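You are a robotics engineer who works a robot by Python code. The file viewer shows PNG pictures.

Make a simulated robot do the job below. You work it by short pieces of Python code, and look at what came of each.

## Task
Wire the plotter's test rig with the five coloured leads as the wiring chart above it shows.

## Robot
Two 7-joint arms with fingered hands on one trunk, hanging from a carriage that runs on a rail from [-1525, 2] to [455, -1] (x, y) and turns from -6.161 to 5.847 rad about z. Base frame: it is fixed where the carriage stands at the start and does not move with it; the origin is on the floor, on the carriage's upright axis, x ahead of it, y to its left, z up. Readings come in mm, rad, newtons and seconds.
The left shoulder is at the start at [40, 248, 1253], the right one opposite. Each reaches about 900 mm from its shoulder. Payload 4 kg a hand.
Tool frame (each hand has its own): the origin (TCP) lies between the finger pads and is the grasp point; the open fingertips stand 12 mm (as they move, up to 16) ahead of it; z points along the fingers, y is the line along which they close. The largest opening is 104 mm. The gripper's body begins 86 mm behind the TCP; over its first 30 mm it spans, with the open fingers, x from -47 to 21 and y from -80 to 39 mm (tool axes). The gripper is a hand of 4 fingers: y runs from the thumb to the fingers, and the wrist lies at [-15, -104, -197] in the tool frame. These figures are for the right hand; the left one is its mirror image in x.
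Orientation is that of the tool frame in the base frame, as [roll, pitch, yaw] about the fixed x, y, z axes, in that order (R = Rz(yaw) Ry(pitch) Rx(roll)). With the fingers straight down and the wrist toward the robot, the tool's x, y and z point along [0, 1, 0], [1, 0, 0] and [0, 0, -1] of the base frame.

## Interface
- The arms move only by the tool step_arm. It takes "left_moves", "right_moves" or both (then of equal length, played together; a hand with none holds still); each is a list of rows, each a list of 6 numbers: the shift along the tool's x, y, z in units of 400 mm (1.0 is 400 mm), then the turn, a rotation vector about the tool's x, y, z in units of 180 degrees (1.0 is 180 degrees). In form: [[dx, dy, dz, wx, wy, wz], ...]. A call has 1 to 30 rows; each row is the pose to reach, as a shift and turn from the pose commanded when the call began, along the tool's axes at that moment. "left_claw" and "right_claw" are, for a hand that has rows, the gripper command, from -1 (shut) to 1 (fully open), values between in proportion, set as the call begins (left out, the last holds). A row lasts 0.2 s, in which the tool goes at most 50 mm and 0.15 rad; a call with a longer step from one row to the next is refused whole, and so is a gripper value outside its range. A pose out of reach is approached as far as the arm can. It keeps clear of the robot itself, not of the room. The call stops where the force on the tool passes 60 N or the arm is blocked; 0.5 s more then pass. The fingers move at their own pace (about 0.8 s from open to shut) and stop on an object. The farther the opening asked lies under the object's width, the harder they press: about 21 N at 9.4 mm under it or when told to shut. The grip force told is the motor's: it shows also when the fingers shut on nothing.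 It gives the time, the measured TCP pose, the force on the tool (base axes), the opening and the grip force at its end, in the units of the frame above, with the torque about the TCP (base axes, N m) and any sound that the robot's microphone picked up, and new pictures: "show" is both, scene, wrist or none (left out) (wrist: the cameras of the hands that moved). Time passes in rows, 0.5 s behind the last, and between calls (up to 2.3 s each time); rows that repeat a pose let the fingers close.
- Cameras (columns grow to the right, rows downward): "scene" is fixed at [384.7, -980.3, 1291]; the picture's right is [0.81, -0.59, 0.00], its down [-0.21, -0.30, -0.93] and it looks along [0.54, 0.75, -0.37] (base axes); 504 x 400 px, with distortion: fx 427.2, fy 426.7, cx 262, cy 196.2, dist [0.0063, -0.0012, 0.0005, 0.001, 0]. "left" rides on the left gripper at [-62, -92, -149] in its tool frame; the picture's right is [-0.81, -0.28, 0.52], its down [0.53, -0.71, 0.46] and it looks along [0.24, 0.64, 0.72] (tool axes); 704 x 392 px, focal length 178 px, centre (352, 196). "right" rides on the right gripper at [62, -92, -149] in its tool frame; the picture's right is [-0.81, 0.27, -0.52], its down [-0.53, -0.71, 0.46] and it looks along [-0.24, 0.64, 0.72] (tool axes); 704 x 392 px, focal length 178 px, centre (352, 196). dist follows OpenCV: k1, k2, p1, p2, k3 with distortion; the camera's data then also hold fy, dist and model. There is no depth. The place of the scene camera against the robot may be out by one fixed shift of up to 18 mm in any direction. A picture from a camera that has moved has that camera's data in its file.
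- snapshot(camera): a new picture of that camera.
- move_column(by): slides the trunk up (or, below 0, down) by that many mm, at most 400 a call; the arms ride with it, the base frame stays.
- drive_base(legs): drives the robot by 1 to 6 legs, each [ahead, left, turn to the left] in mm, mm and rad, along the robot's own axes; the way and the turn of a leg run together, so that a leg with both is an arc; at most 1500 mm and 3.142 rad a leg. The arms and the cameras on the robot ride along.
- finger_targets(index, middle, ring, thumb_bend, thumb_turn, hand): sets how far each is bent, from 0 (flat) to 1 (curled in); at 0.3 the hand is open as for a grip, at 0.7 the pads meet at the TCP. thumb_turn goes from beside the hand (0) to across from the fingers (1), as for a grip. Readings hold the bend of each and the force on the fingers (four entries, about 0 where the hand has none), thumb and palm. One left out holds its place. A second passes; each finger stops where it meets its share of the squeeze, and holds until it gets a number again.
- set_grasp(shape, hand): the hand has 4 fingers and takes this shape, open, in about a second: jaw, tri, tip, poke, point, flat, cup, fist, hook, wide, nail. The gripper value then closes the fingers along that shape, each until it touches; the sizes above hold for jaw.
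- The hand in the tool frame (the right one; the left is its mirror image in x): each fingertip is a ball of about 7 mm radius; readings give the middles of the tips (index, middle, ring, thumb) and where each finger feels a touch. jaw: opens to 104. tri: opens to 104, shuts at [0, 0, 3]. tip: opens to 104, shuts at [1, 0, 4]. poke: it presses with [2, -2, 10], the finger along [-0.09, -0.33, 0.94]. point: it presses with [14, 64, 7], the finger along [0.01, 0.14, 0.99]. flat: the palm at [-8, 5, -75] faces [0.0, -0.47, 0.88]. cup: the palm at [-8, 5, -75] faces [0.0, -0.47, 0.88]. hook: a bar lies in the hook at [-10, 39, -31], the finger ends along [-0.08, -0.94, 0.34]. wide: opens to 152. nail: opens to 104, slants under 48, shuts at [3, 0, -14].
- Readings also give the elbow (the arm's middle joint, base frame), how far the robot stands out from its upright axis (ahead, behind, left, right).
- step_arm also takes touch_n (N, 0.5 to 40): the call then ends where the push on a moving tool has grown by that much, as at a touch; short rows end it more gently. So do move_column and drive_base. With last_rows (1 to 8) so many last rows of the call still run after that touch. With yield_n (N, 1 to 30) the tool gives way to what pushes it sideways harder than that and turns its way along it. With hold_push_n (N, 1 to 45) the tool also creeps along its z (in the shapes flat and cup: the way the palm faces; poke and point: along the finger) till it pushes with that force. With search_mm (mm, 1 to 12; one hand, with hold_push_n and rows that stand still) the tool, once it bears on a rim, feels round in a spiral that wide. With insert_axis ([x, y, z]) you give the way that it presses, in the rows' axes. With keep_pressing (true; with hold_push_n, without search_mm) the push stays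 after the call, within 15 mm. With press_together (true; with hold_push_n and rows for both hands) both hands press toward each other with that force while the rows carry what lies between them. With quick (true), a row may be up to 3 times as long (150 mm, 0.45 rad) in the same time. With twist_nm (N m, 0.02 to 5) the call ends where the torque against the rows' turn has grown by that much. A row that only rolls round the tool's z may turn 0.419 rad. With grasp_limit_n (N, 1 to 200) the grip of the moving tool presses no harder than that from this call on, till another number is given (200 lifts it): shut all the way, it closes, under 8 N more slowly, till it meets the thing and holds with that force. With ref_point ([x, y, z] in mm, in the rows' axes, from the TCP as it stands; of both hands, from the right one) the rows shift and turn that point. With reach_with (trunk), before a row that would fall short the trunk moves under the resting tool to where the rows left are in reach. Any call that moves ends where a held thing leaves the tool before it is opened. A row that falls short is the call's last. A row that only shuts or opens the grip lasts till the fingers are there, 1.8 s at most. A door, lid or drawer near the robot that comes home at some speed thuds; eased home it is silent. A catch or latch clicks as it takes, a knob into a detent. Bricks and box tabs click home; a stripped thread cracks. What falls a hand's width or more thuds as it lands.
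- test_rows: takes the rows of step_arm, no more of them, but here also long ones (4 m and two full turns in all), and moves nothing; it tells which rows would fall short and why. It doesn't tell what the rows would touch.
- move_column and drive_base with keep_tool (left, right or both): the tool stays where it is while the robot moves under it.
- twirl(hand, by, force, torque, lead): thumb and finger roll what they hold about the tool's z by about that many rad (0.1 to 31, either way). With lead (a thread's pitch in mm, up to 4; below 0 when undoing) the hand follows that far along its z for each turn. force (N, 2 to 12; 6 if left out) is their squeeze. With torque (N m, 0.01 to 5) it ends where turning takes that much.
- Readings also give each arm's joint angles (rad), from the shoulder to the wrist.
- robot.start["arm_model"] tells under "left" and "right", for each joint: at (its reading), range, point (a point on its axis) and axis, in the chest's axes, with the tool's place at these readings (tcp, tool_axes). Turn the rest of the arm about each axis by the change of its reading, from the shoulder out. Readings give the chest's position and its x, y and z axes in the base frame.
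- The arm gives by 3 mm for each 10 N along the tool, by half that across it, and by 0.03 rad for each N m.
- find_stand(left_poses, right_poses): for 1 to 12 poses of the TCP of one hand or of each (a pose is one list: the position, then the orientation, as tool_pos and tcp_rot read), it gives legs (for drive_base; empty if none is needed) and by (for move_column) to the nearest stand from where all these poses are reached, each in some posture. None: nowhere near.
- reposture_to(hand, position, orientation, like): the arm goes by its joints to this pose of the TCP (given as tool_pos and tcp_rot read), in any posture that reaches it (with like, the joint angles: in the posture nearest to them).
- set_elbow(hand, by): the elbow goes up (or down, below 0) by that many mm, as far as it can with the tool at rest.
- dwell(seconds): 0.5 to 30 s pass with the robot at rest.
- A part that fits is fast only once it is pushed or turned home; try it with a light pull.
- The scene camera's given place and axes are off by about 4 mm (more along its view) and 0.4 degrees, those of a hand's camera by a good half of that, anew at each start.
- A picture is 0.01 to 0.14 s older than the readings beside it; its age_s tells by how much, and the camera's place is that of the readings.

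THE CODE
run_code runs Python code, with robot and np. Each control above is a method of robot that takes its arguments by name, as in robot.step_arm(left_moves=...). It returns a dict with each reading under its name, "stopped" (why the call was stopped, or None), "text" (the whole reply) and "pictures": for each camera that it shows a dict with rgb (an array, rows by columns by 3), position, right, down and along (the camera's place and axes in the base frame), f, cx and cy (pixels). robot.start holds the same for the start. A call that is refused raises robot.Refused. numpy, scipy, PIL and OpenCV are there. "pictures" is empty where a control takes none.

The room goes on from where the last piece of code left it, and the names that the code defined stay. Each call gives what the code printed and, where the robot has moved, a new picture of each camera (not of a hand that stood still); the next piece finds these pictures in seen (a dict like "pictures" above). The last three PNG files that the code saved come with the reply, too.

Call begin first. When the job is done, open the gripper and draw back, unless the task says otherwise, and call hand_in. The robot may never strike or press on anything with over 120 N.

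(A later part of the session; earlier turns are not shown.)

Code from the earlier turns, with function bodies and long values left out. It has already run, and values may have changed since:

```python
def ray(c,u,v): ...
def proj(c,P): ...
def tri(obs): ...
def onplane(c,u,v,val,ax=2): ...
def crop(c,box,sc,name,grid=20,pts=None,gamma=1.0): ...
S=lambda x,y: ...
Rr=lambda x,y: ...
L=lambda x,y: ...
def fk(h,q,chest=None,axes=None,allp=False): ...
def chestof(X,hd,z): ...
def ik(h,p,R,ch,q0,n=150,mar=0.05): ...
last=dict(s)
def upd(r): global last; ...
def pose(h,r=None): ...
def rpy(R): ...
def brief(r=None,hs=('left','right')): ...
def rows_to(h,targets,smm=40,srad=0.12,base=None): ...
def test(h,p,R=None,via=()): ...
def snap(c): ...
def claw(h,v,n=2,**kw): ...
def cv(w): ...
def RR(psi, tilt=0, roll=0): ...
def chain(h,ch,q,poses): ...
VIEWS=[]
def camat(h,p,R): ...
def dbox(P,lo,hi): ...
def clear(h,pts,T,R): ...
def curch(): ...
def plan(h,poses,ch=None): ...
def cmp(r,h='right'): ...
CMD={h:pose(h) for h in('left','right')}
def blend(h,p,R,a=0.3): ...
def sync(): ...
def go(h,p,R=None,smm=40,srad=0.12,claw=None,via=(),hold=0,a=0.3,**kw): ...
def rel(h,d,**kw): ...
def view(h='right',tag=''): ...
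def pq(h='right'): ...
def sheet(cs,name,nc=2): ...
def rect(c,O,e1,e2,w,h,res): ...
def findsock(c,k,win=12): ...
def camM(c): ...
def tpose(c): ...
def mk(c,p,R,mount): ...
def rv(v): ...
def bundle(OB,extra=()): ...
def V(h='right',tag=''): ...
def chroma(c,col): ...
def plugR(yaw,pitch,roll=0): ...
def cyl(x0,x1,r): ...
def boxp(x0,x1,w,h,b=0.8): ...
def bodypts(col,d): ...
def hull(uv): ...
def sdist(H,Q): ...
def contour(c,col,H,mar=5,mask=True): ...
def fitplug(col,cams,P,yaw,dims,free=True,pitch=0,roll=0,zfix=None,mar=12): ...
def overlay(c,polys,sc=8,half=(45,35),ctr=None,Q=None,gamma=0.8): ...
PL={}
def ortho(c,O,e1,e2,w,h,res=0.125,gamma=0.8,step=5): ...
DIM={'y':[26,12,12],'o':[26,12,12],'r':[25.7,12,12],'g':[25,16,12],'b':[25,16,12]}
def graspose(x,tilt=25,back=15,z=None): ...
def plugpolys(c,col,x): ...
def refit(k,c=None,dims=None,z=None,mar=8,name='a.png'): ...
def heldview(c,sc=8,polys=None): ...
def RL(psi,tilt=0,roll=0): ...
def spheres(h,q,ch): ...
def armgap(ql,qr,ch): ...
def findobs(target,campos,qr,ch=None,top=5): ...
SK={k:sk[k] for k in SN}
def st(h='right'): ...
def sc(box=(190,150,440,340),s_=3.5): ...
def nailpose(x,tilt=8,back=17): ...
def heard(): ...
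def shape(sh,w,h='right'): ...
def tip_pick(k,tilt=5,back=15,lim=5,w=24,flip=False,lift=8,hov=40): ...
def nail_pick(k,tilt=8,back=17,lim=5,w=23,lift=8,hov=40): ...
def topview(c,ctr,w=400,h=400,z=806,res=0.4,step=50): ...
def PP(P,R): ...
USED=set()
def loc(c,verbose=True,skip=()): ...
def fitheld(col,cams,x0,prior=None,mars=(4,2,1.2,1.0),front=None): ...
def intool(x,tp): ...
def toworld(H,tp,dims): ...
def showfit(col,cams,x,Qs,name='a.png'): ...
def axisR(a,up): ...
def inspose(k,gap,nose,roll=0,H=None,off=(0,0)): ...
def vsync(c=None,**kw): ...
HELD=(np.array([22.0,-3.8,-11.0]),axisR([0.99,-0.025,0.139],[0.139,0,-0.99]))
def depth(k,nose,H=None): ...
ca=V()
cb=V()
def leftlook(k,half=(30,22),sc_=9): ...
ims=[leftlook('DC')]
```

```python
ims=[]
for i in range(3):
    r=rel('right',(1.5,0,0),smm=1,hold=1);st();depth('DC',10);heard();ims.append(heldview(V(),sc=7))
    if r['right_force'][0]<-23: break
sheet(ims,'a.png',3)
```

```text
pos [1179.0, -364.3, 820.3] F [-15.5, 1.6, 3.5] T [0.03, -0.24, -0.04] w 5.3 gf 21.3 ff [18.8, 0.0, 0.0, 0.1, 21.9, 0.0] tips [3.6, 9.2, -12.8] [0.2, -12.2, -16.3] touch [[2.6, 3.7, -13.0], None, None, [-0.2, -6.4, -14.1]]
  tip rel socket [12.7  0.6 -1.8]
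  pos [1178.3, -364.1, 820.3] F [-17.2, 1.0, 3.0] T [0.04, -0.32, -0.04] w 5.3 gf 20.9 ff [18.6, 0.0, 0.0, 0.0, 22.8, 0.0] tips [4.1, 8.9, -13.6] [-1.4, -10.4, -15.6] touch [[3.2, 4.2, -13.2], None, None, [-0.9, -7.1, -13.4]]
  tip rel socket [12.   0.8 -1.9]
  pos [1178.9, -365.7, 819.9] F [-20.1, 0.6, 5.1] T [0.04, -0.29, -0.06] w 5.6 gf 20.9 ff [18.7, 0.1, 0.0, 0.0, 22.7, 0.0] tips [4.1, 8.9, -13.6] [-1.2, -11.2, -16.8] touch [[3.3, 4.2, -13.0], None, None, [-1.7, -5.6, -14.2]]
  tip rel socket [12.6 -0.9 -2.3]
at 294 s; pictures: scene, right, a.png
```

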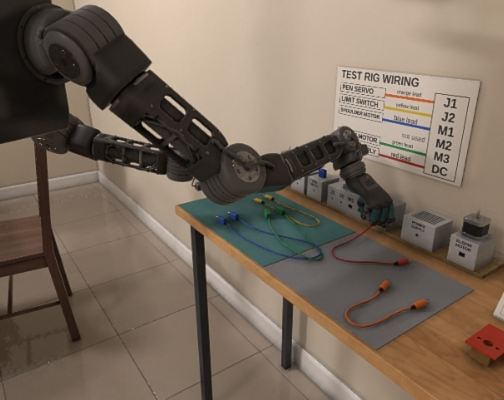

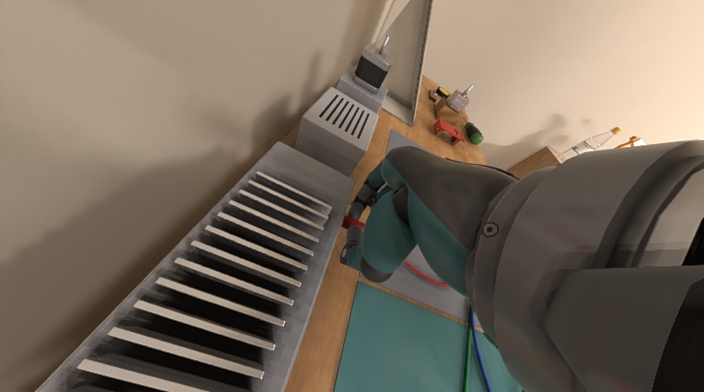

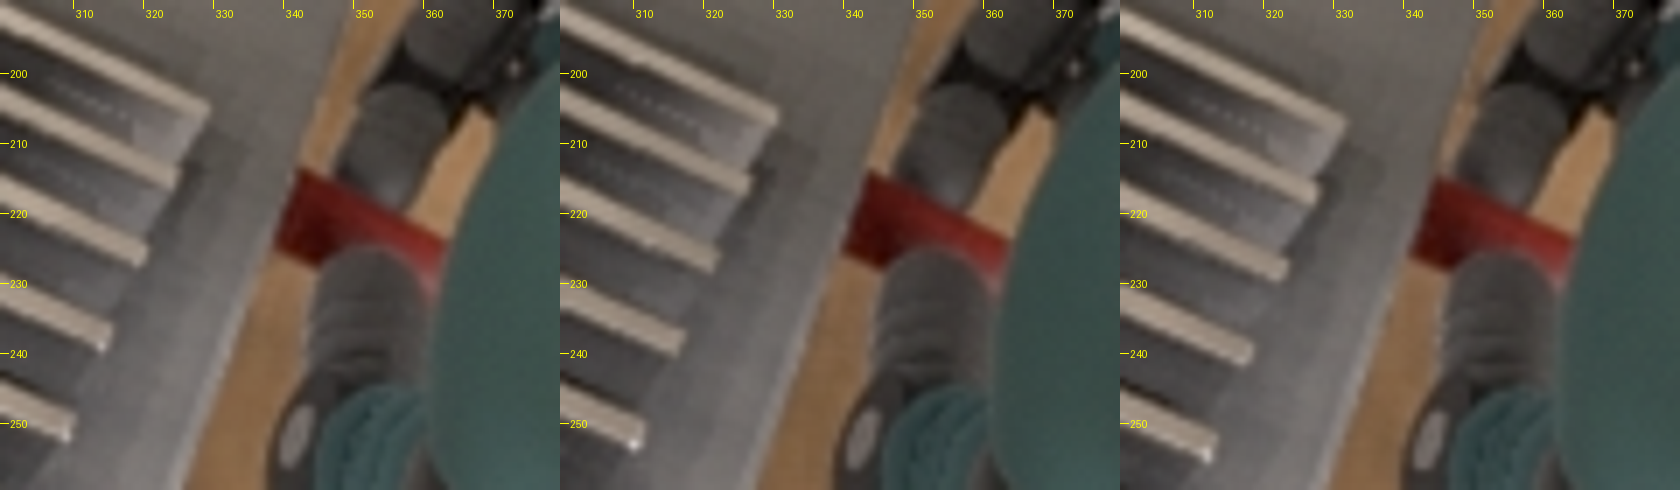

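```python
def relax(n=8):
    for i in range(n):
        f=np.array(last['right_force'])
        if f[0]>-2.5: break
        rel('right',(max(-5,f[0]*0.4),0,0),smm=2,hold=1)
    st()
relax()
claw('right',cv(22),3);st();sync()
rel('right',(-12,0,30),smm=8);
go('right',*PP((1125,-375,880),RR(0,8)),hold=1);st()
USED.add('DC')
def inspect(k,col,c=None,name='a.png',dims=None):
    c=loc(c or V());d=dims or DIM[col]
    x=np.r_[SK[k],0,0,0,d]
    a=overlay(c,plugpolys(c,col,x)[:1],ctr=proj(c,SK[k]+[-14,0,0]),sc=10,half=(35,28))
    b=ortho(c,SK[k]+[-15,0,0],(0,-1,0),(-1,0,0),50,56,res=0.1)
    if name: sheet([a,b],name)
    return c
c=inspect('DC','r')
```

```text
SHORT by 6.06303554335635
  pos [1175.5, -364.9, 821.3] F [-1.6, -0.5, 0.0] T [0.04, 0.01, -0.06] w 4.9 gf 21.1 ff [20.3, 0.0, 0.1, 0.0, 21.2, 0.0] tips [4.2, 8.6, -13.5] [0.1, -10.8, -16.1] touch [[2.9, 5.1, -13.2], None, None, [1.8, -6.7, -13.8]]
  pos [1175.7, -365.0, 821.3] F [-0.2, 1.2, 0.8] T [0.01, 0.01, 0.02] w 23.5 gf 0.1 ff [0.0, 0.0, 0.0, 0.1, 0.0, 0.0] tips [3.7, 18.0, -14.6] [1.6, -19.4, -14.2] touch [[2.9, 5.1, -13.2], None, None, [1.8, -6.7, -13.8]]
  pos [1125.9, -373.7, 867.6] F [-0.3, -0.4, -1.4] T [-0.01, 0.0, 0.03] w 23.5 gf 0.0 ff [0.0, 0.0, 0.0, 0.0, 0.1, 0.0] tips [3.7, 18.0, -14.6] [1.6, -19.4, -14.2] touch [[2.9, 5.1, -13.2], None, None, [1.8, -6.7, -13.8]]
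loc right ['M1', 'M2'] [ 0.49  0.93  0.19  0.26 -0.12 -0.52] res 0.072
at 300 s; pictures: scene, right, left, a.png
```

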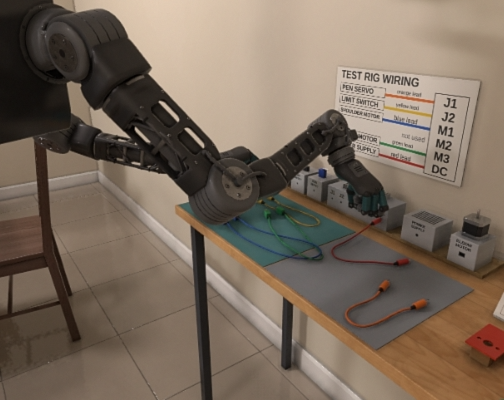

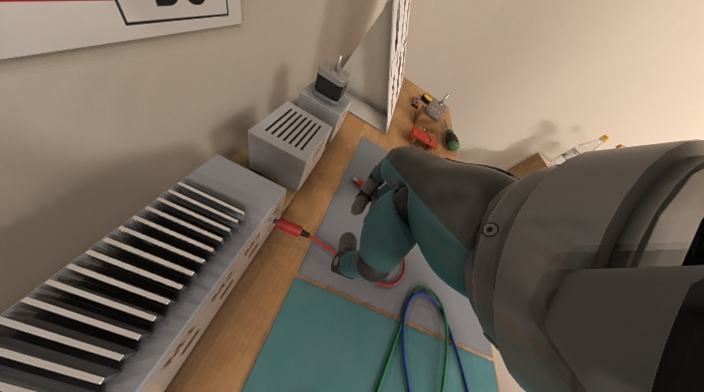

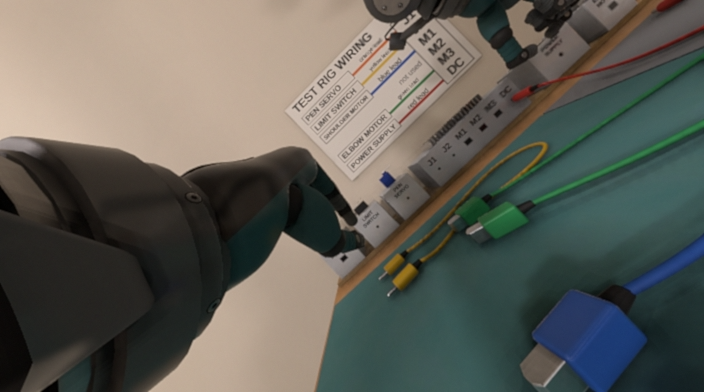

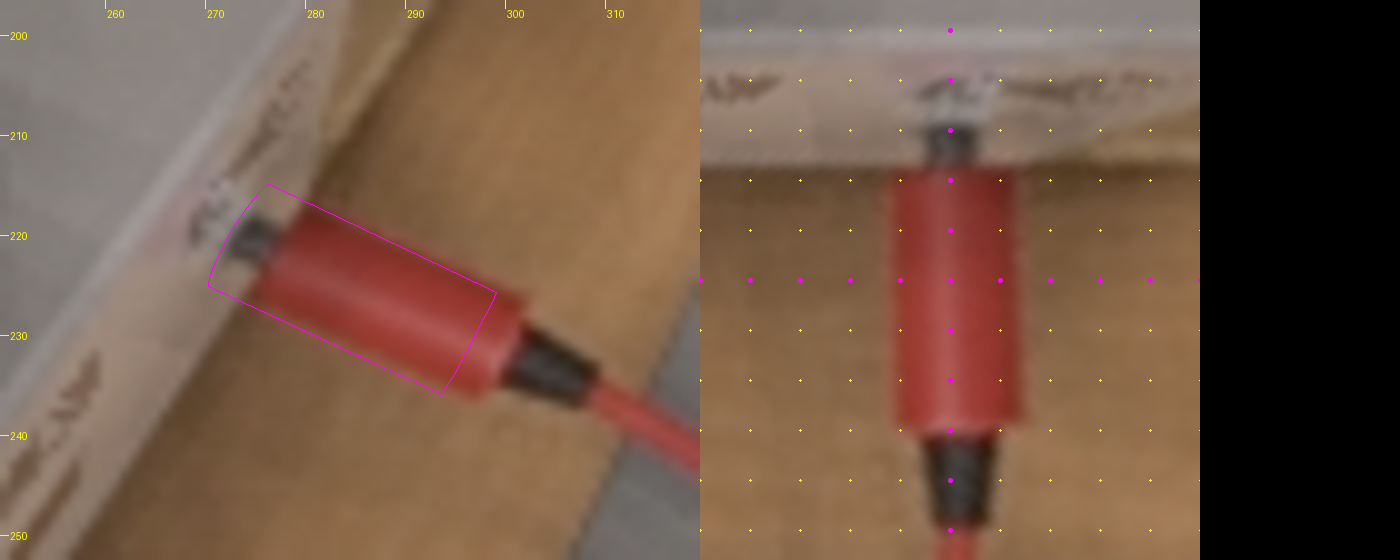

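```python
V('left','look')
LK=[c for c in VIEWS if c['tag']=='look']
ims=[]
for c in LK:
    c=loc(c,skip=['M3','PW','EL'])
    ims.append(ortho(c,SK['DC']+[-20,0,0],(-1,0,0),(0,0,-1),80,40,res=0.08,gamma=0.7))
sheet(ims,'a.png',1)
```

```text
loc left ['LS', 'PS', 'J1', 'J2', 'M1', 'M2'] [-0.63  0.39 -1.45  0.16  0.55 -0.24] res 0.072
loc left ['LS', 'PS', 'J1', 'J2', 'M1', 'M2'] [-1.23  0.21 -1.77 -0.01  0.6  -0.46] res 0.048
loc left ['LS', 'PS', 'J1', 'J2', 'M1', 'M2'] [ 0.11  1.03 -0.75  1.28  0.31  0.32] res 0.048
at 300 s; pictures: a.png
```

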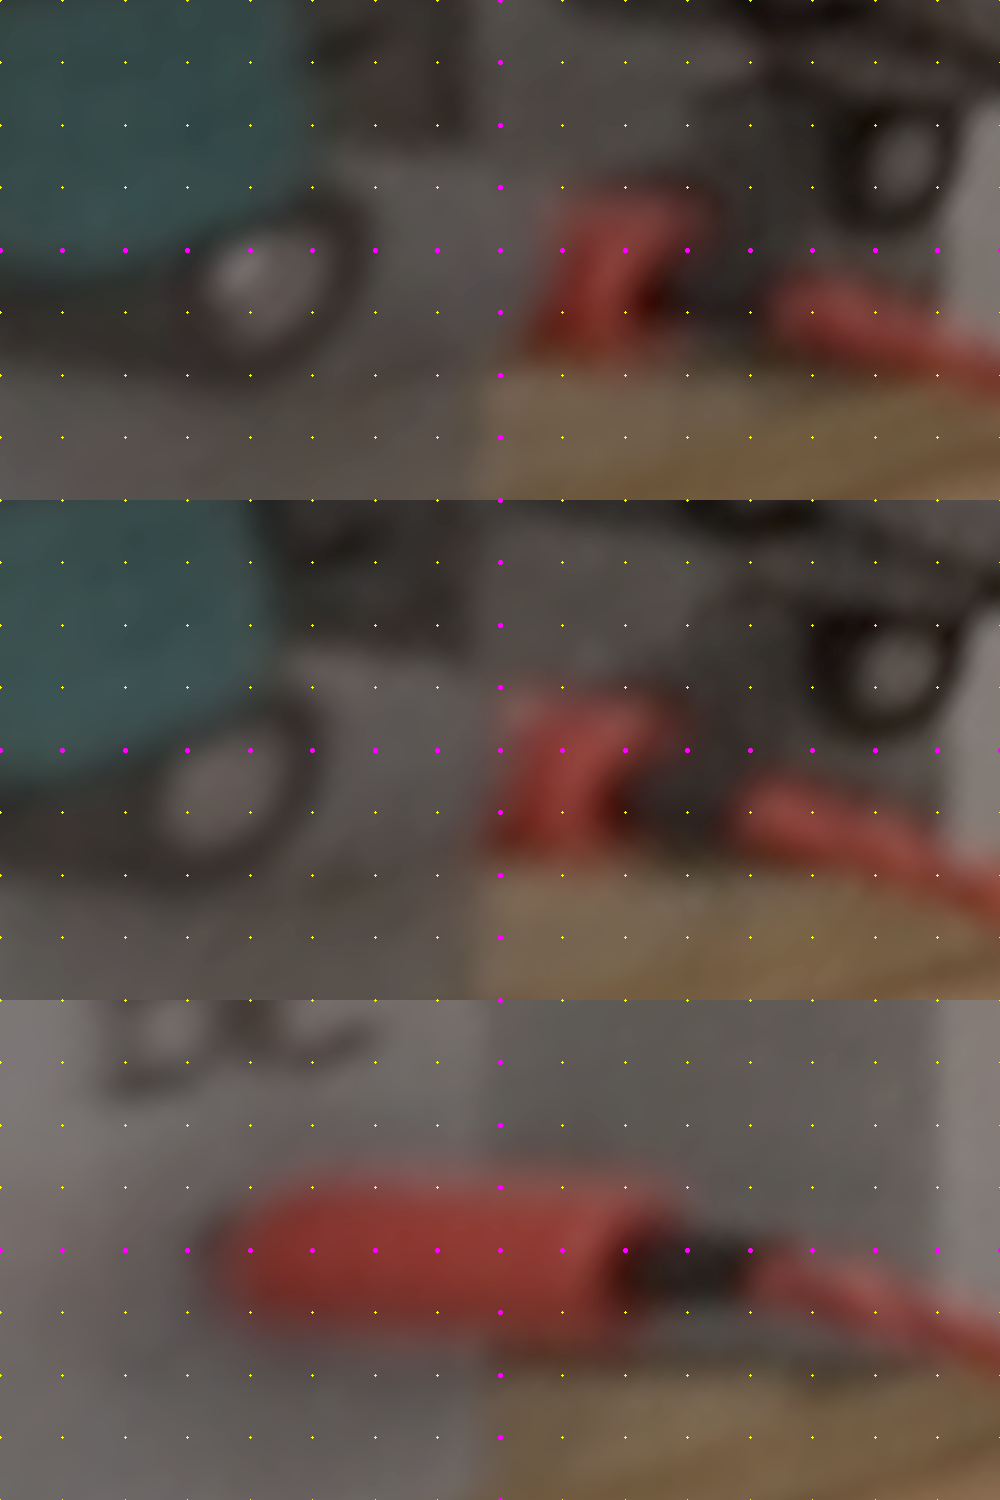

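```python
NAILE=np.array([3.0,-0.8,-14.7])
def regrip(k,back,tilt=8,roll=0,w=21,lim=21,C=None,dz=0):
    C=NAILE if C is None else C
    R=RR(0,tilt,roll);p=SK[k]+[-back,0,dz]-R@C
    up=-RR(0,0,roll)[:,2]
    go('right',p+[-40,0,0]+up*30,R,claw=cv(w),smm=15,hold=1);vsync()
    go('right',p,R,via=[(p+up*22,R)],smm=6,hold=1,a=0);st()
    upd(robot.step_arm(right_moves=[[0]*6]*4,right_claw=-1,grasp_limit_n=6));st()
    upd(robot.step_arm(right_moves=[[0]*6]*3,right_claw=-1,grasp_limit_n=lim));st()
def mf(): return np.array(last.get('right_mean force',last['right_force']),float)
def push(dx,gain=0.3,mx=1.2,hold=3):
    f=mf();d=np.r_[dx,np.clip(f[1:]*gain,-mx,mx)]
    p,R=CMD['right'];n=max(1,int(np.ceil(np.abs(d).max()/1.0)))
    rows=[np.r_[R.T@d*i/n/400,0,0,0].tolist() for i in range(1,n+1)];rows+=[rows[-1]]*hold
    r=upd(robot.step_arm(right_moves=rows));CMD['right']=(p+d,R)
    t=np.array(r['right_fingertips']);pm,Rm=pose('right');m=pm+Rm@(t[0]+t[3])/2
    print('  d',d.round(1),'F',mf(),'T',r['right_wrist_torque'],'pinch',m.round(1),'gf',r['right_grip_force'],r['stopped'] or '');heard()
    return mf()
def side(k,skip=(),res=0.1):
    c=loc(V('left','look'),False,skip=skip)
    return ortho(c,SK[k]+[-22,0,0],(-1,0,0),(0,0,-1),60,30,res=res,gamma=0.7)
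regrip('DC',4.3+19)
ims=[side('DC',['M3'])]
push(0);push(0)
for i in range(8):
    f=push(1.5)
    if i%3==1: ims.append(side('DC',['M3']))
    if f[0]<-19: break
ims.append(side('DC',['M3']))
sheet(ims,'a.png',2)
```

```text
loc right [] [0. 0. 0. 0. 0. 0.] res None
  vis-cmd [-0.35  0.01 -0.18] [ 1.   1.5 -1.4]
  pos [1175.0, -361.4, 822.5] F [0.1, -0.6, 0.4] T [0.02, -0.01, 0.0] w 20.7 gf 0.1 ff [0.1, 0.1, 0.1, 0.0, 0.0, 0.0] tips [3.1, 18.0, -13.3] [1.6, -19.4, -14.2] touch [[2.9, 5.1, -13.2], None, None, [1.8, -6.7, -13.8]]
  pos [1174.7, -361.6, 822.8] F [-1.1, -0.9, -0.4] T [-0.04, -0.01, -0.03] w 6.9 gf 5.6 ff [5.8, 0.1, 0.0, 0.1, 5.0, 0.0] tips [5.6, 9.4, -14.7] [3.0, -12.3, -16.7] touch [[4.0, 4.5, -12.8], None, None, [2.2, -6.9, -14.5]]
  pos [1174.9, -361.8, 822.9] F [-0.2, -1.4, -0.1] T [0.01, -0.02, 0.0] w 5.2 gf 20.5 ff [19.7, 0.0, 0.1, 0.0, 18.3, 0.1] tips [3.9, 8.7, -13.2] [1.2, -11.8, -16.1] touch [[3.6, 3.9, -12.3], None, None, [1.2, -7.0, -13.1]]
  d [ 0.  -0.3  0.2] F [-0.75 -1.2   0.42] T [0.05, 0.0, 0.01] pinch [1175.4 -360.2  837.8] gf 21.3 
  d [ 0.  -0.4  0.1] F [-0.33 -0.52 -0.3 ] T [0.0, -0.01, 0.01] pinch [1175.4 -360.3  837.9] gf 21.6 
  d [ 1.5 -0.2 -0.1] F [-3.15 -0.99  0.85] T [0.03, -0.09, -0.04] pinch [1174.1 -362.   836.5] gf 20.9 
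  d [ 1.5 -0.3  0.3] F [-5.    0.01  1.32] T [0.0, -0.08, -0.01] pinch [1174.3 -362.5  836.1] gf 20.3 
  d [1.5 0.  0.4] F [-5.57 -0.52  1.02] T [0.03, -0.09, -0.05] pinch [1174.7 -362.4  838.5] gf 20.4 
  d [ 1.5 -0.2  0.3] F [-8.19 -0.58  0.93] T [-0.01, -0.13, -0.02] pinch [1175.4 -362.6  838.4] gf 21.2 
  d [ 1.5 -0.2  0.3] F [-9.81 -0.37  1.12] T [0.02, -0.19, 0.01] pinch [1175.9 -363.2  837.1] gf 20.8 
  d [ 1.5 -0.1  0.3] F [-12.86   0.08   1.52] T [0.01, -0.16, 0.04] pinch [1175.7 -363.5  837. ] gf 21.3 
  d [1.5 0.  0.5] F [-15.24  -0.08   1.37] T [-0.04, -0.26, 0.01] pinch [1175.1 -362.2  836.6] gf 21.1 
  d [ 1.5 -0.   0.4] F [-17.52  -0.09   1.82] T [0.0, -0.23, -0.06] pinch [1177.5 -363.9  836.3] gf 21.5
at 317 s; pictures: scene, right, left, a.png
```

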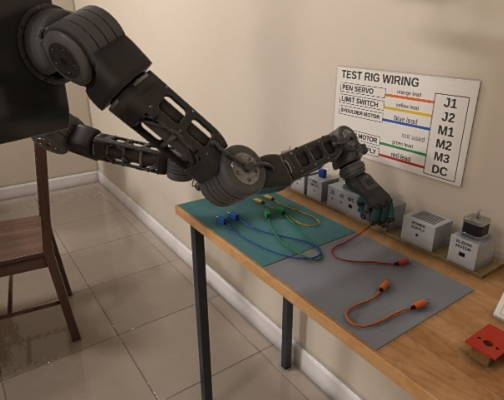

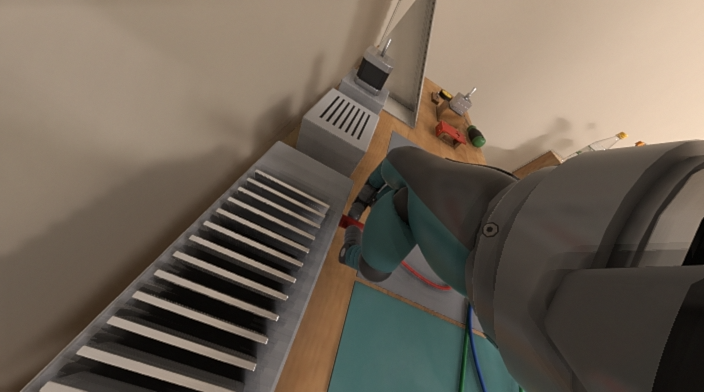

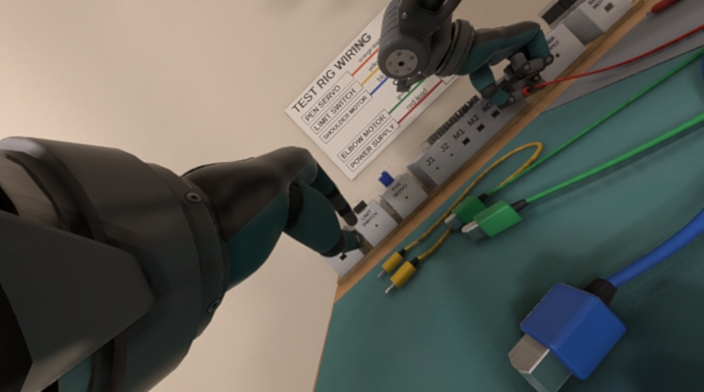

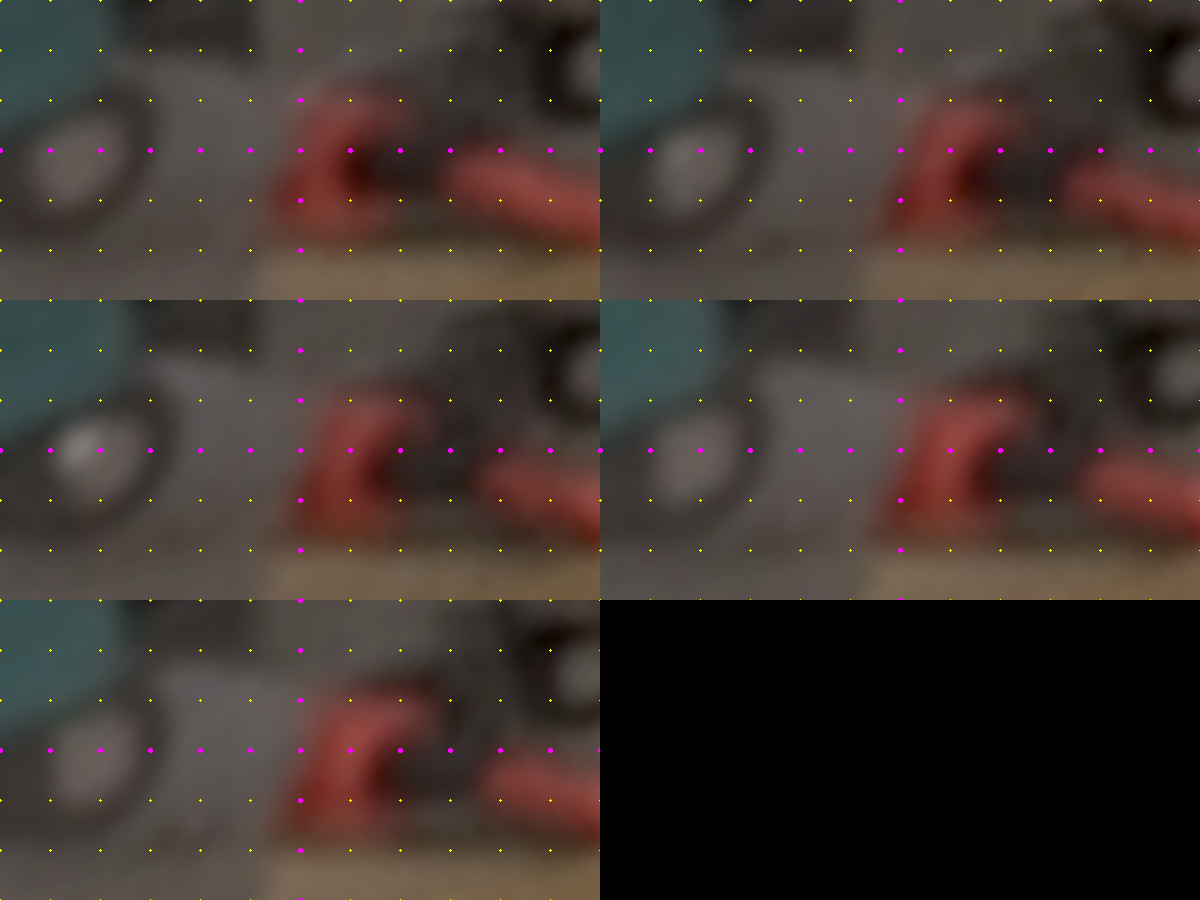

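```python
def mv(d,hold=3):
    d=np.array(d,float);p,R=CMD['right'];n=max(1,int(np.ceil(np.abs(d).max()/1.0)))
    rows=[np.r_[R.T@d*i/n/400,0,0,0].tolist() for i in range(1,n+1)];rows+=[rows[-1]]*hold
    r=upd(robot.step_arm(right_moves=rows));CMD['right']=(p+d,R)
    t=np.array(r['right_fingertips']);pm,Rm=pose('right');m=pm+Rm@(t[0]+t[3])/2
    print('  d',d.round(1),'F',mf(),'T',r['right_wrist_torque'],'pinch',m.round(1),'gf',r['right_grip_force'],r['stopped'] or '');heard()
    return mf()
ims=[]
for i in range(4):
    mv((0,0.3,1.2));ims.append(side('DC',['M3']))
st()
sheet(ims,'a.png',2)
```

```text
d [0.  0.3 1.2] F [-16.45  -0.9    0.73] T [0.05, -0.23, -0.03] pinch [1177.3 -364.1  836.5] gf 21.1 
  d [0.  0.3 1.2] F [-8.71 -1.28 -1.18] T [0.02, -0.12, -0.01] pinch [1180.4 -363.2  839.4] gf 21.5 
  !! heard: snap
  d [0.  0.3 1.2] F [-7.82 -2.04 -2.63] T [0.03, -0.04, -0.03] pinch [1180.5 -362.   840. ] gf 20.9 
  d [0.  0.3 1.2] F [-7.45 -2.59 -3.44] T [0.01, -0.06, -0.06] pinch [1179.8 -362.7  841.2] gf 21.2 
  pos [1180.2, -363.3, 826.1] F [-6.8, -3.0, -4.2] T [0.01, -0.06, -0.06] w 4.5 gf 21.2 ff [19.9, 0.0, 0.0, 0.0, 18.4, 0.1] tips [3.1, 9.2, -13.6] [0.2, -10.3, -16.4] touch [[2.3, 5.0, -11.4], None, None, [0.7, -7.0, -12.3]]
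at 321 s; pictures: scene, right, a.png
```

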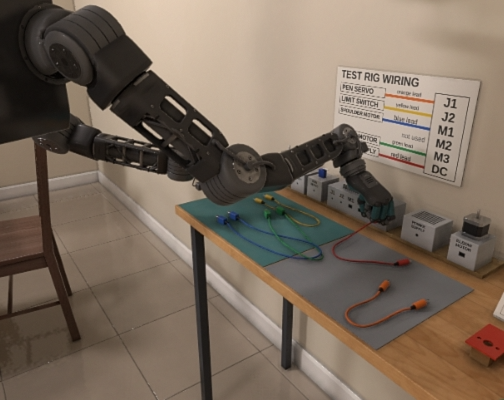

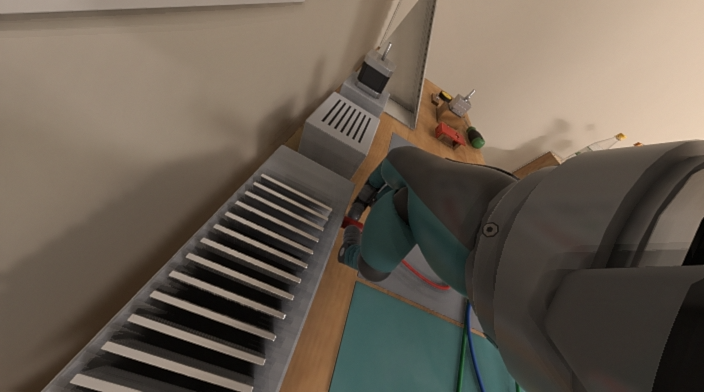

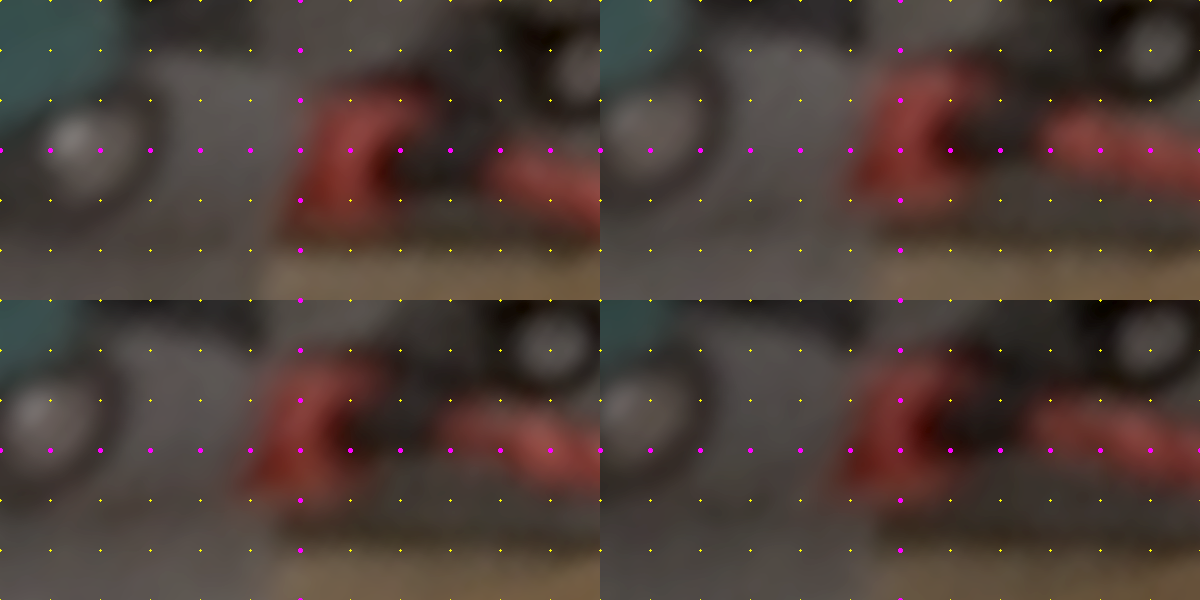

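```python
mv((0,-1,-2.6));mv((2,0,0))
def release(w=22,up=None,back=12,h=30):
    for i in range(6):
        f=mf()
        if f[0]>-2.0: break
        mv((max(-5,f[0]*0.5),f[1]*0.3,f[2]*0.3),hold=2)
    claw('right',cv(w),3);sync()
    up=-CMD['right'][1][:,2] if up is None else np.array(up)
    rel('right',up*h+[-back,0,0],smm=8);heard()
release()
go('right',*PP((1125,-375,880),RR(0,8)),hold=1);st()
c=inspect('DC','r')
```

```text
d [ 0.  -1.  -2.6] F [-9.04 -0.28 -0.06] T [-0.02, -0.13, -0.02] pinch [1179.  -363.1  840.9] gf 21.1 
  d [2. 0. 0.] F [-12.06   0.85   0.15] T [0.01, -0.16, -0.04] pinch [1179.3 -363.2  840.5] gf 21.6 
  d [-5.   0.3  0. ] F [-5.01 -0.09 -1.33] T [0.02, -0.07, -0.03] pinch [1179.1 -362.6  841. ] gf 21.0 
  d [-2.5 -0.  -0.4] F [ 0.56 -1.1  -2.36] T [0.03, 0.04, -0.01] pinch [1179.2 -361.8  840.3] gf 21.3 
  pos [1124.9, -373.0, 866.0] F [0.5, 0.7, 0.1] T [0.01, -0.03, 0.05] w 22.1 gf 0.1 ff [0.1, 0.0, 0.1, 0.0, 0.1, 0.0] tips [1.5, 19.7, -12.2] [2.1, -19.1, -14.4] touch [[2.6, 4.8, -11.5], None, None, [1.6, -7.2, -11.2]]
loc right ['M1', 'M2'] [ 0.43  0.92 -0.24  0.07  0.03 -0.56] res 0.108
at 330 s; pictures: scene, right, a.png
```

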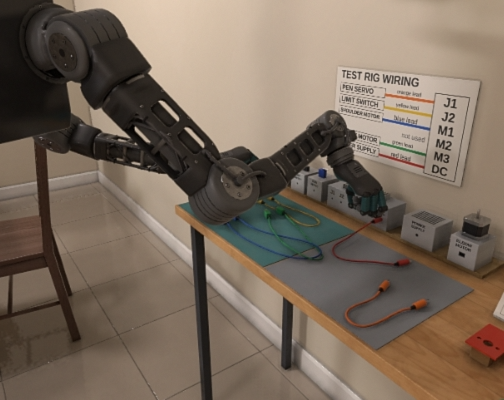

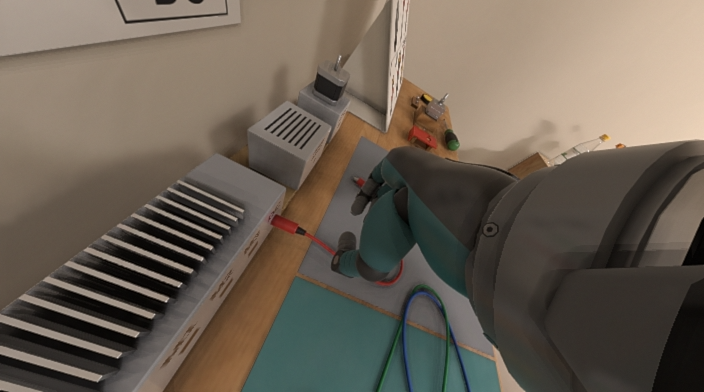

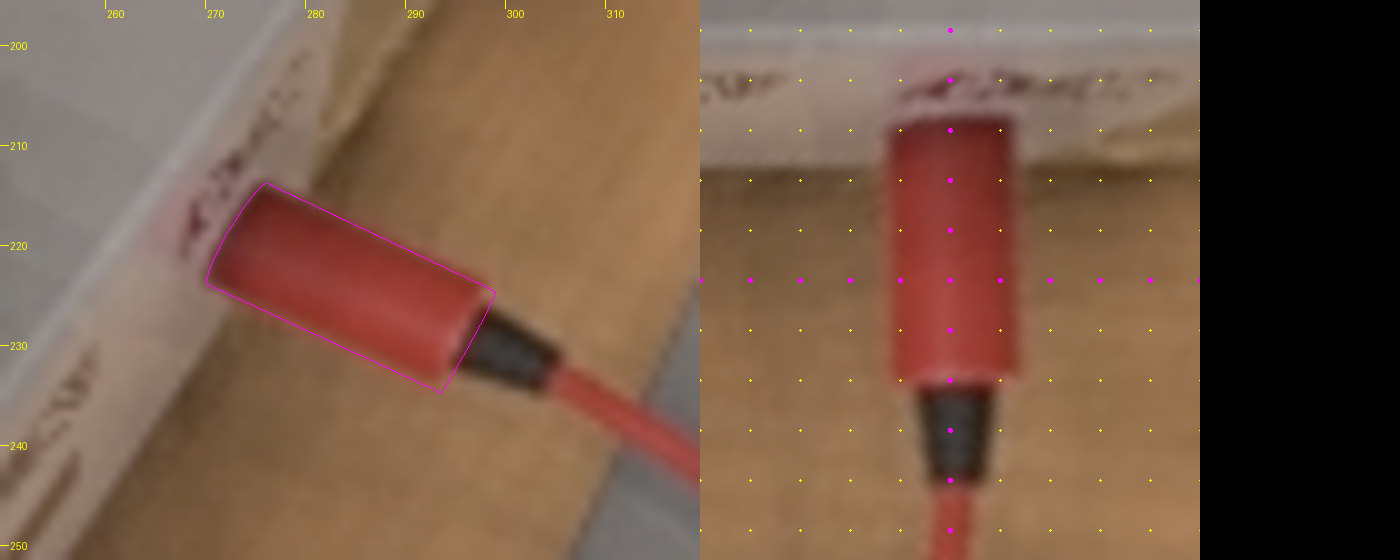

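```python
LPARK=(np.array([1000,190,935.]),RL(90,20,-42))
go('left',*LPARK,via=[((1030,60,930),RL(100,0,-45))]);pq('left')
shape('tip',2)
SVa=[((1060,-260,890),RR(50,10)),((1040,-200,865),RR(85,10))]
cs_=[]
for p,R in SVa:
    go('right',p,R,hold=1);pq();cs_.append(loc(V()))
DIMS=[25.5,12.3,16.3]
ims=[]
for k,P,yaw in (('g1',(1063.6,-119.5,810.5),85),('g2',(1025,-118,810.5),68)):
    x,e,Qs=fitplug('g',cs_,P,yaw,DIMS,free=False);PL[k]=x;print(k,x.round(1),round(e,2))
    for c,Q in zip(cs_,Qs): ims.append(overlay(c,plugpolys(c,'g',x),sc=7,Q=Q))
sheet(ims,'a.png',2)
```

```text
left [997.9 190.6 935.6] q [0.763, 0.545, -1.279, 1.702, -0.45, -0.361, 1.634] elb [501.9, 461.5, 1047.7] clr 180 palm F [0.2, -1.4, -0.7] w 8.6
right [1061.2 -259.7  890.8] q [-0.274, 0.775, 0.197, 2.082, 0.218, -1.496, 1.382] elb [665.9, -429.7, 1026.3] clr 111 kn F [-0.1, 0.3, -0.4] w 0.0
loc right ['LS', 'PS', 'J1', 'J2', 'M1', 'M2', 'M3'] [ 0.64  0.06  0.05 -0.7  -0.15  0.45] res 0.036
right [1040.1 -199.9  863.7] q [-0.421, 0.888, 0.182, 2.096, 0.471, -1.082, 0.979] elb [657.3, -459.5, 1055.5] clr 85 kn F [-0.2, -0.3, 0.5] w 0.0
loc right ['SH', 'LS', 'PS', 'J1', 'J2'] [-0.02 -0.41 -0.42  0.23  0.27 -1.03] res 0.06
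g1 [1062.3 -119.5  812.3   86.8    2.1   10.4   25.5   12.3   16.3] 0.53
g2 [1024.6 -116.6  812.7   67.7    2.7   -3.8   25.5   13.9   16.3] 3.99
at 342 s; pictures: scene, right, left, a.png
```

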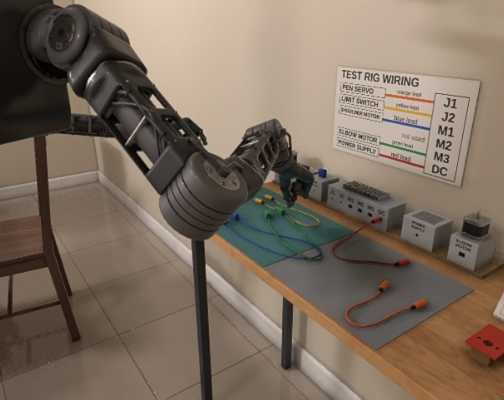

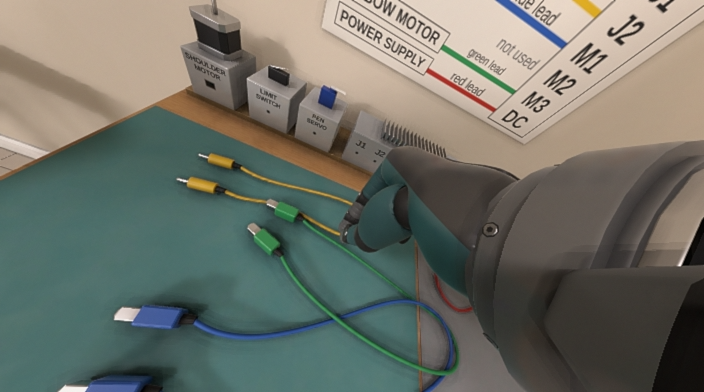

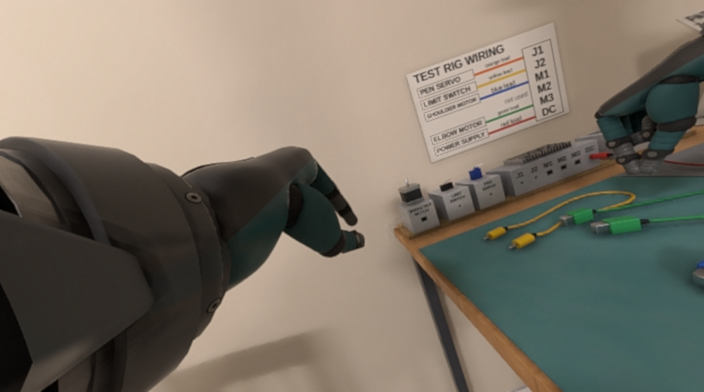

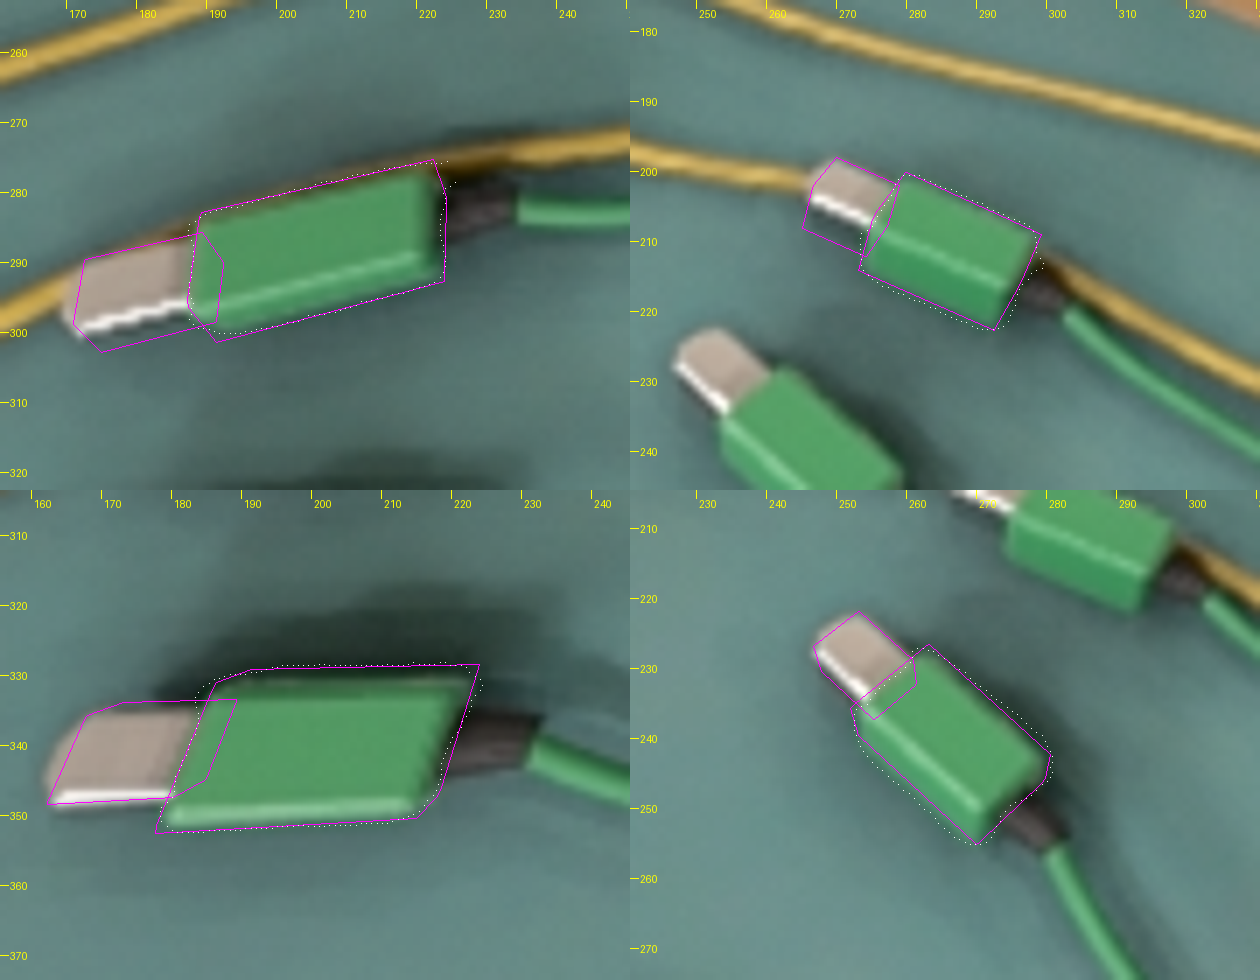

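```python
ZM=802.5
def topple(k,side=+1,psi_off=-90,tilt=4,extra=0):
    # side=+1: falls to the plug's left
    x=PL[k];Rp=plugR(x[3],0);a=Rp[:,0];l=Rp[:,1]*side
    piv=x[:3]-a*12+l*6.1;piv[2]=ZM
    R=RR(x[3]+psi_off,tilt);C=np.array([0.7,0,3.3])
    P=lambda s_,h:(piv+l*s_+[0,0,h]-R@C,R)
    plan('right',[P(-23,60),P(-23,11.5)])
    go('right',*P(-23,22),via=[P(-23,60)],smm=20,hold=1);pq();c0=V()
    go('right',*P(-23,11.5),smm=3,touch_n=3);st()
    go('right',*P(2+extra,22.5),via=[P(-19,12.5),P(-15,16.3),P(-10,19.3),P(-4,21.5)],smm=2.5,hold=1,a=0);st();heard()
    go('right',*P(-25,60),via=[P(2+extra,35)],smm=15,hold=1)
    return c0
PL['g1'][:6]=[1062.8,-119.5,810.6,86,0,0];PL['g2'][:6]=[1024.3,-116.6,810.6,67.7,0,0];PL['g2'][6:]=DIMS
go('right',(1040,-150,880),RR(20,5));
c0=topple('g2',+1)
c=V()
sheet([overlay(c0,plugpolys(c0,'g',PL['g2']),sc=7),overlay(c,plugpolys(c,'g',PL['g2']),sc=7)],'a.png')
```

```text
[1034.524 -133.763  865.743] [ 0.49 -0.35  0.46  1.55 -1.2  -1.96  1.76] 0.021 elb [703. -46. 994.] wr [1049.  -29. 1062.] 89 kn
   [1034.524 -133.763  817.243] [ 0.45 -0.34  0.48  1.46 -1.13 -1.89  1.86] 0.0 elb [697. -54. 986.] wr [1048.  -26. 1013.] 40 kn
SHORT by 41.409128848183485
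right [1034.8 -137.3  869. ] q [0.38, -0.234, 0.288, 1.634, -1.04, -2.014, 1.674] elb [695.4, -84.3, 968.0] clr 91 kn F [0.2, 0.3, 0.3] w 0.0
  pos [1034.4, -133.8, 817.2] F [0.4, 0.1, -0.7] T [-0.01, 0.02, -0.01] w 0.0 gf 20.9 ff [0.0, 0.1, 0.0, 0.0, 0.0, 0.1] tips [2.1, 3.5, 3.2] [-3.0, -4.1, 2.7] touch [[2.6, 4.8, -11.5], None, None, [1.6, -7.2, -11.2]]
SHORT by 17.89343823040348
  pos [1027.3, -129.7, 822.1] F [0.1, -0.1, -0.2] T [-0.01, -0.01, 0.02] w 0.0 gf 20.7 ff [0.0, 0.0, 0.0, 0.0, 0.0, 0.0] tips [2.1, 3.5, 3.2] [-3.0, -4.1, 2.7] touch [[2.6, 4.8, -11.5], None, None, [1.6, -7.2, -11.2]]
SHORT by 44.92458630214895
at 352 s; pictures: scene, right, a.png
```

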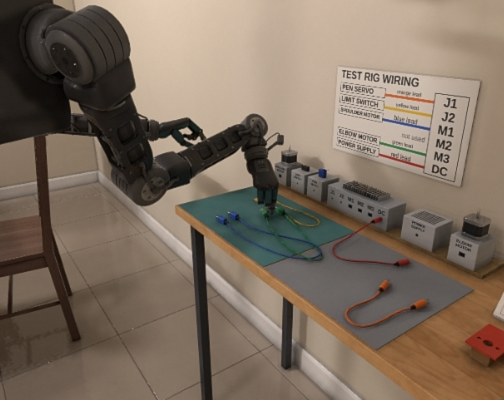

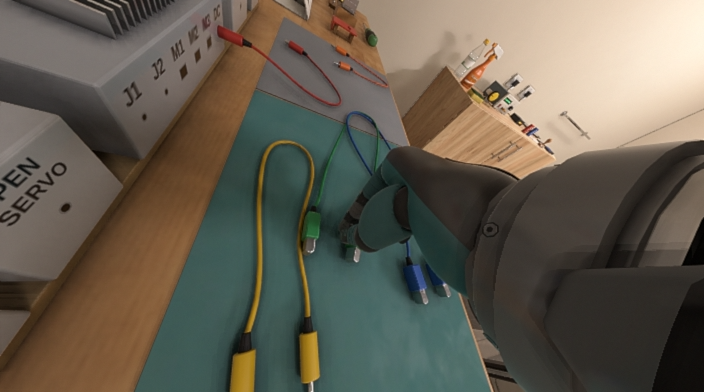

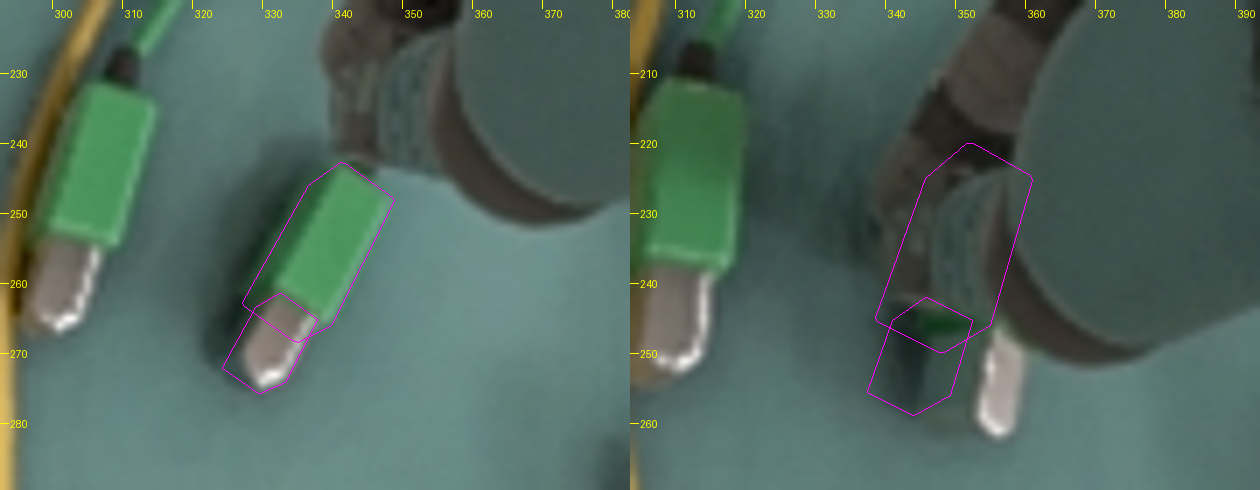

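```python
print(last['text']);pq()
```

```text
time_s: 352.1
left_tool_pos: [997.9, 190.7, 935.5]
left_tcp_rot: [2.381, 0.255, 1.335]
left_force: [-0.3, 0.1, 0.2]
left_wrist_torque: [0.01, 0.0, -0.01]
left_grip_width: 8.6
left_grip_force: 0.1
left_shape: tip
left_bend: [0.66, 0.93, 0.95, 0.67, 1.0]
left_finger forces: [0.1, 0.1, 0.1, 0.0, 0.0, 0.1]
left_fingertips: [[-0.6, 12.2, 3.5], [9.2, -3.7, -47.5], [24.2, -7.3, -55.6], [0.4, -13.0, 3.1]]
left_joint angles: [0.763, 0.545, -1.279, 1.702, -0.45, -0.361, 1.634]
left_elbow: [503.8, 460.3, 1048.1]
right_tool_pos: [1027.4, -129.6, 822.0]
right_tcp_rot: [3.138, -0.07, -0.388]
right_force: [0.3, -0.8, 0.5]
right_wrist_torque: [0.03, 0.01, 0.02]
right_grip_width: 0.0
right_grip_force: 21.2
right_shape: tip
right_bend: [0.7, 1.0, 1.0, 0.7, 1.0]
right_finger forces: [0.0, 0.1, 0.0, 0.1, 0.0, 0.1]
right_fingertips: [[2.1, 3.5, 3.2], [-9.4, -3.2, -58.6], [-25.4, -3.5, -66.2], [-3.0, -4.1, 2.7]]
right_joint angles: [0.38, -0.229, 0.312, 1.497, -0.977, -2.019, 1.915]
right_elbow: [696.3, -87.7, 968.6]
right hand out of reach, approached as far as the arm can: row 1 (row 1: the arm would meet the robot's body; short by 12.0 mm and 0.0 rad)
right joints allow a turn about the tool's z of: [0.0, 0.0]
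trunk travel left (down, up): [-374.0, 389.0]
robot x, y, heading: [451.4, 0.6, 0.447]
stands out: [611.0, 94.0, 466.0, 404.0]
chest position: [450.0, -0.9, 1251.7]
chest axes: [[0.9013, 0.4331, 0.0], [-0.4331, 0.9013, 0.0], [0.0, 0.0, 1.0]]
right [1027.4 -129.6  822. ] q [0.38, -0.229, 0.312, 1.497, -0.977, -2.019, 1.915] elb [696.3, -87.7, 968.6] clr 44 kn F [0.3, -0.8, 0.5] w 0.0
at 352 s; pictures: none, as the robot has not moved
```

```python
r=upd(robot.drive_base(legs=[[0,0,0.35]],keep_tool='right'));print(r['stopped'],r['robot x, y, heading']);pq();pq('left');sync()
x=PL['g2'];Rp=plugR(x[3],0);piv=x[:3]-Rp[:,0]*12+Rp[:,1]*6.1;piv[2]=ZM;R=RR(x[3]-90,4);C=np.array([0.7,0,3.3])
P=lambda s_,h:(piv+Rp[:,1]*s_+[0,0,h]-R@C,R)
print(P(-15,16.3)[0],P(-10,19.3)[0])
test('right',*P(-25,60),via=[P(-10,19.5),P(2,22.5),P(2,35)])
```

```text
None [444.8, -1.0, 0.795]
right [1026.6 -132.3  821.9] q [0.239, -0.182, 0.698, 1.808, -0.979, -2.012, 1.775] elb [696.6, -47.7, 946.2] clr 45 kn F [1.4, 0.1, 0.6] w 0.0
left [900.8 365.9 934.7] q [0.763, 0.545, -1.281, 1.703, -0.45, -0.361, 1.634] elb [345.9, 447.3, 1044.7] clr 266 cam F [0.0, -0.1, 0.1] w 8.6
[1027.122 -130.727  822.043] [1022.496 -128.83   825.043]
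right hand would fall short: row 2, 3 (row 2: the arm would meet the robot's body; short by 5.0 mm and 0.0 rad; another posture of the arm reaches the last pose; with reach_with the robot looks for a place from which the rows are in reach)
right fingertips at the last pose, as now bent (base frame): [[1038.0, -137.0, 862.0], [1026.0, -126.0, 924.0], [1011.0, -118.0, 930.0], [1036.0, -129.0, 864.0]]
at 356 s; pictures: scene, left
```

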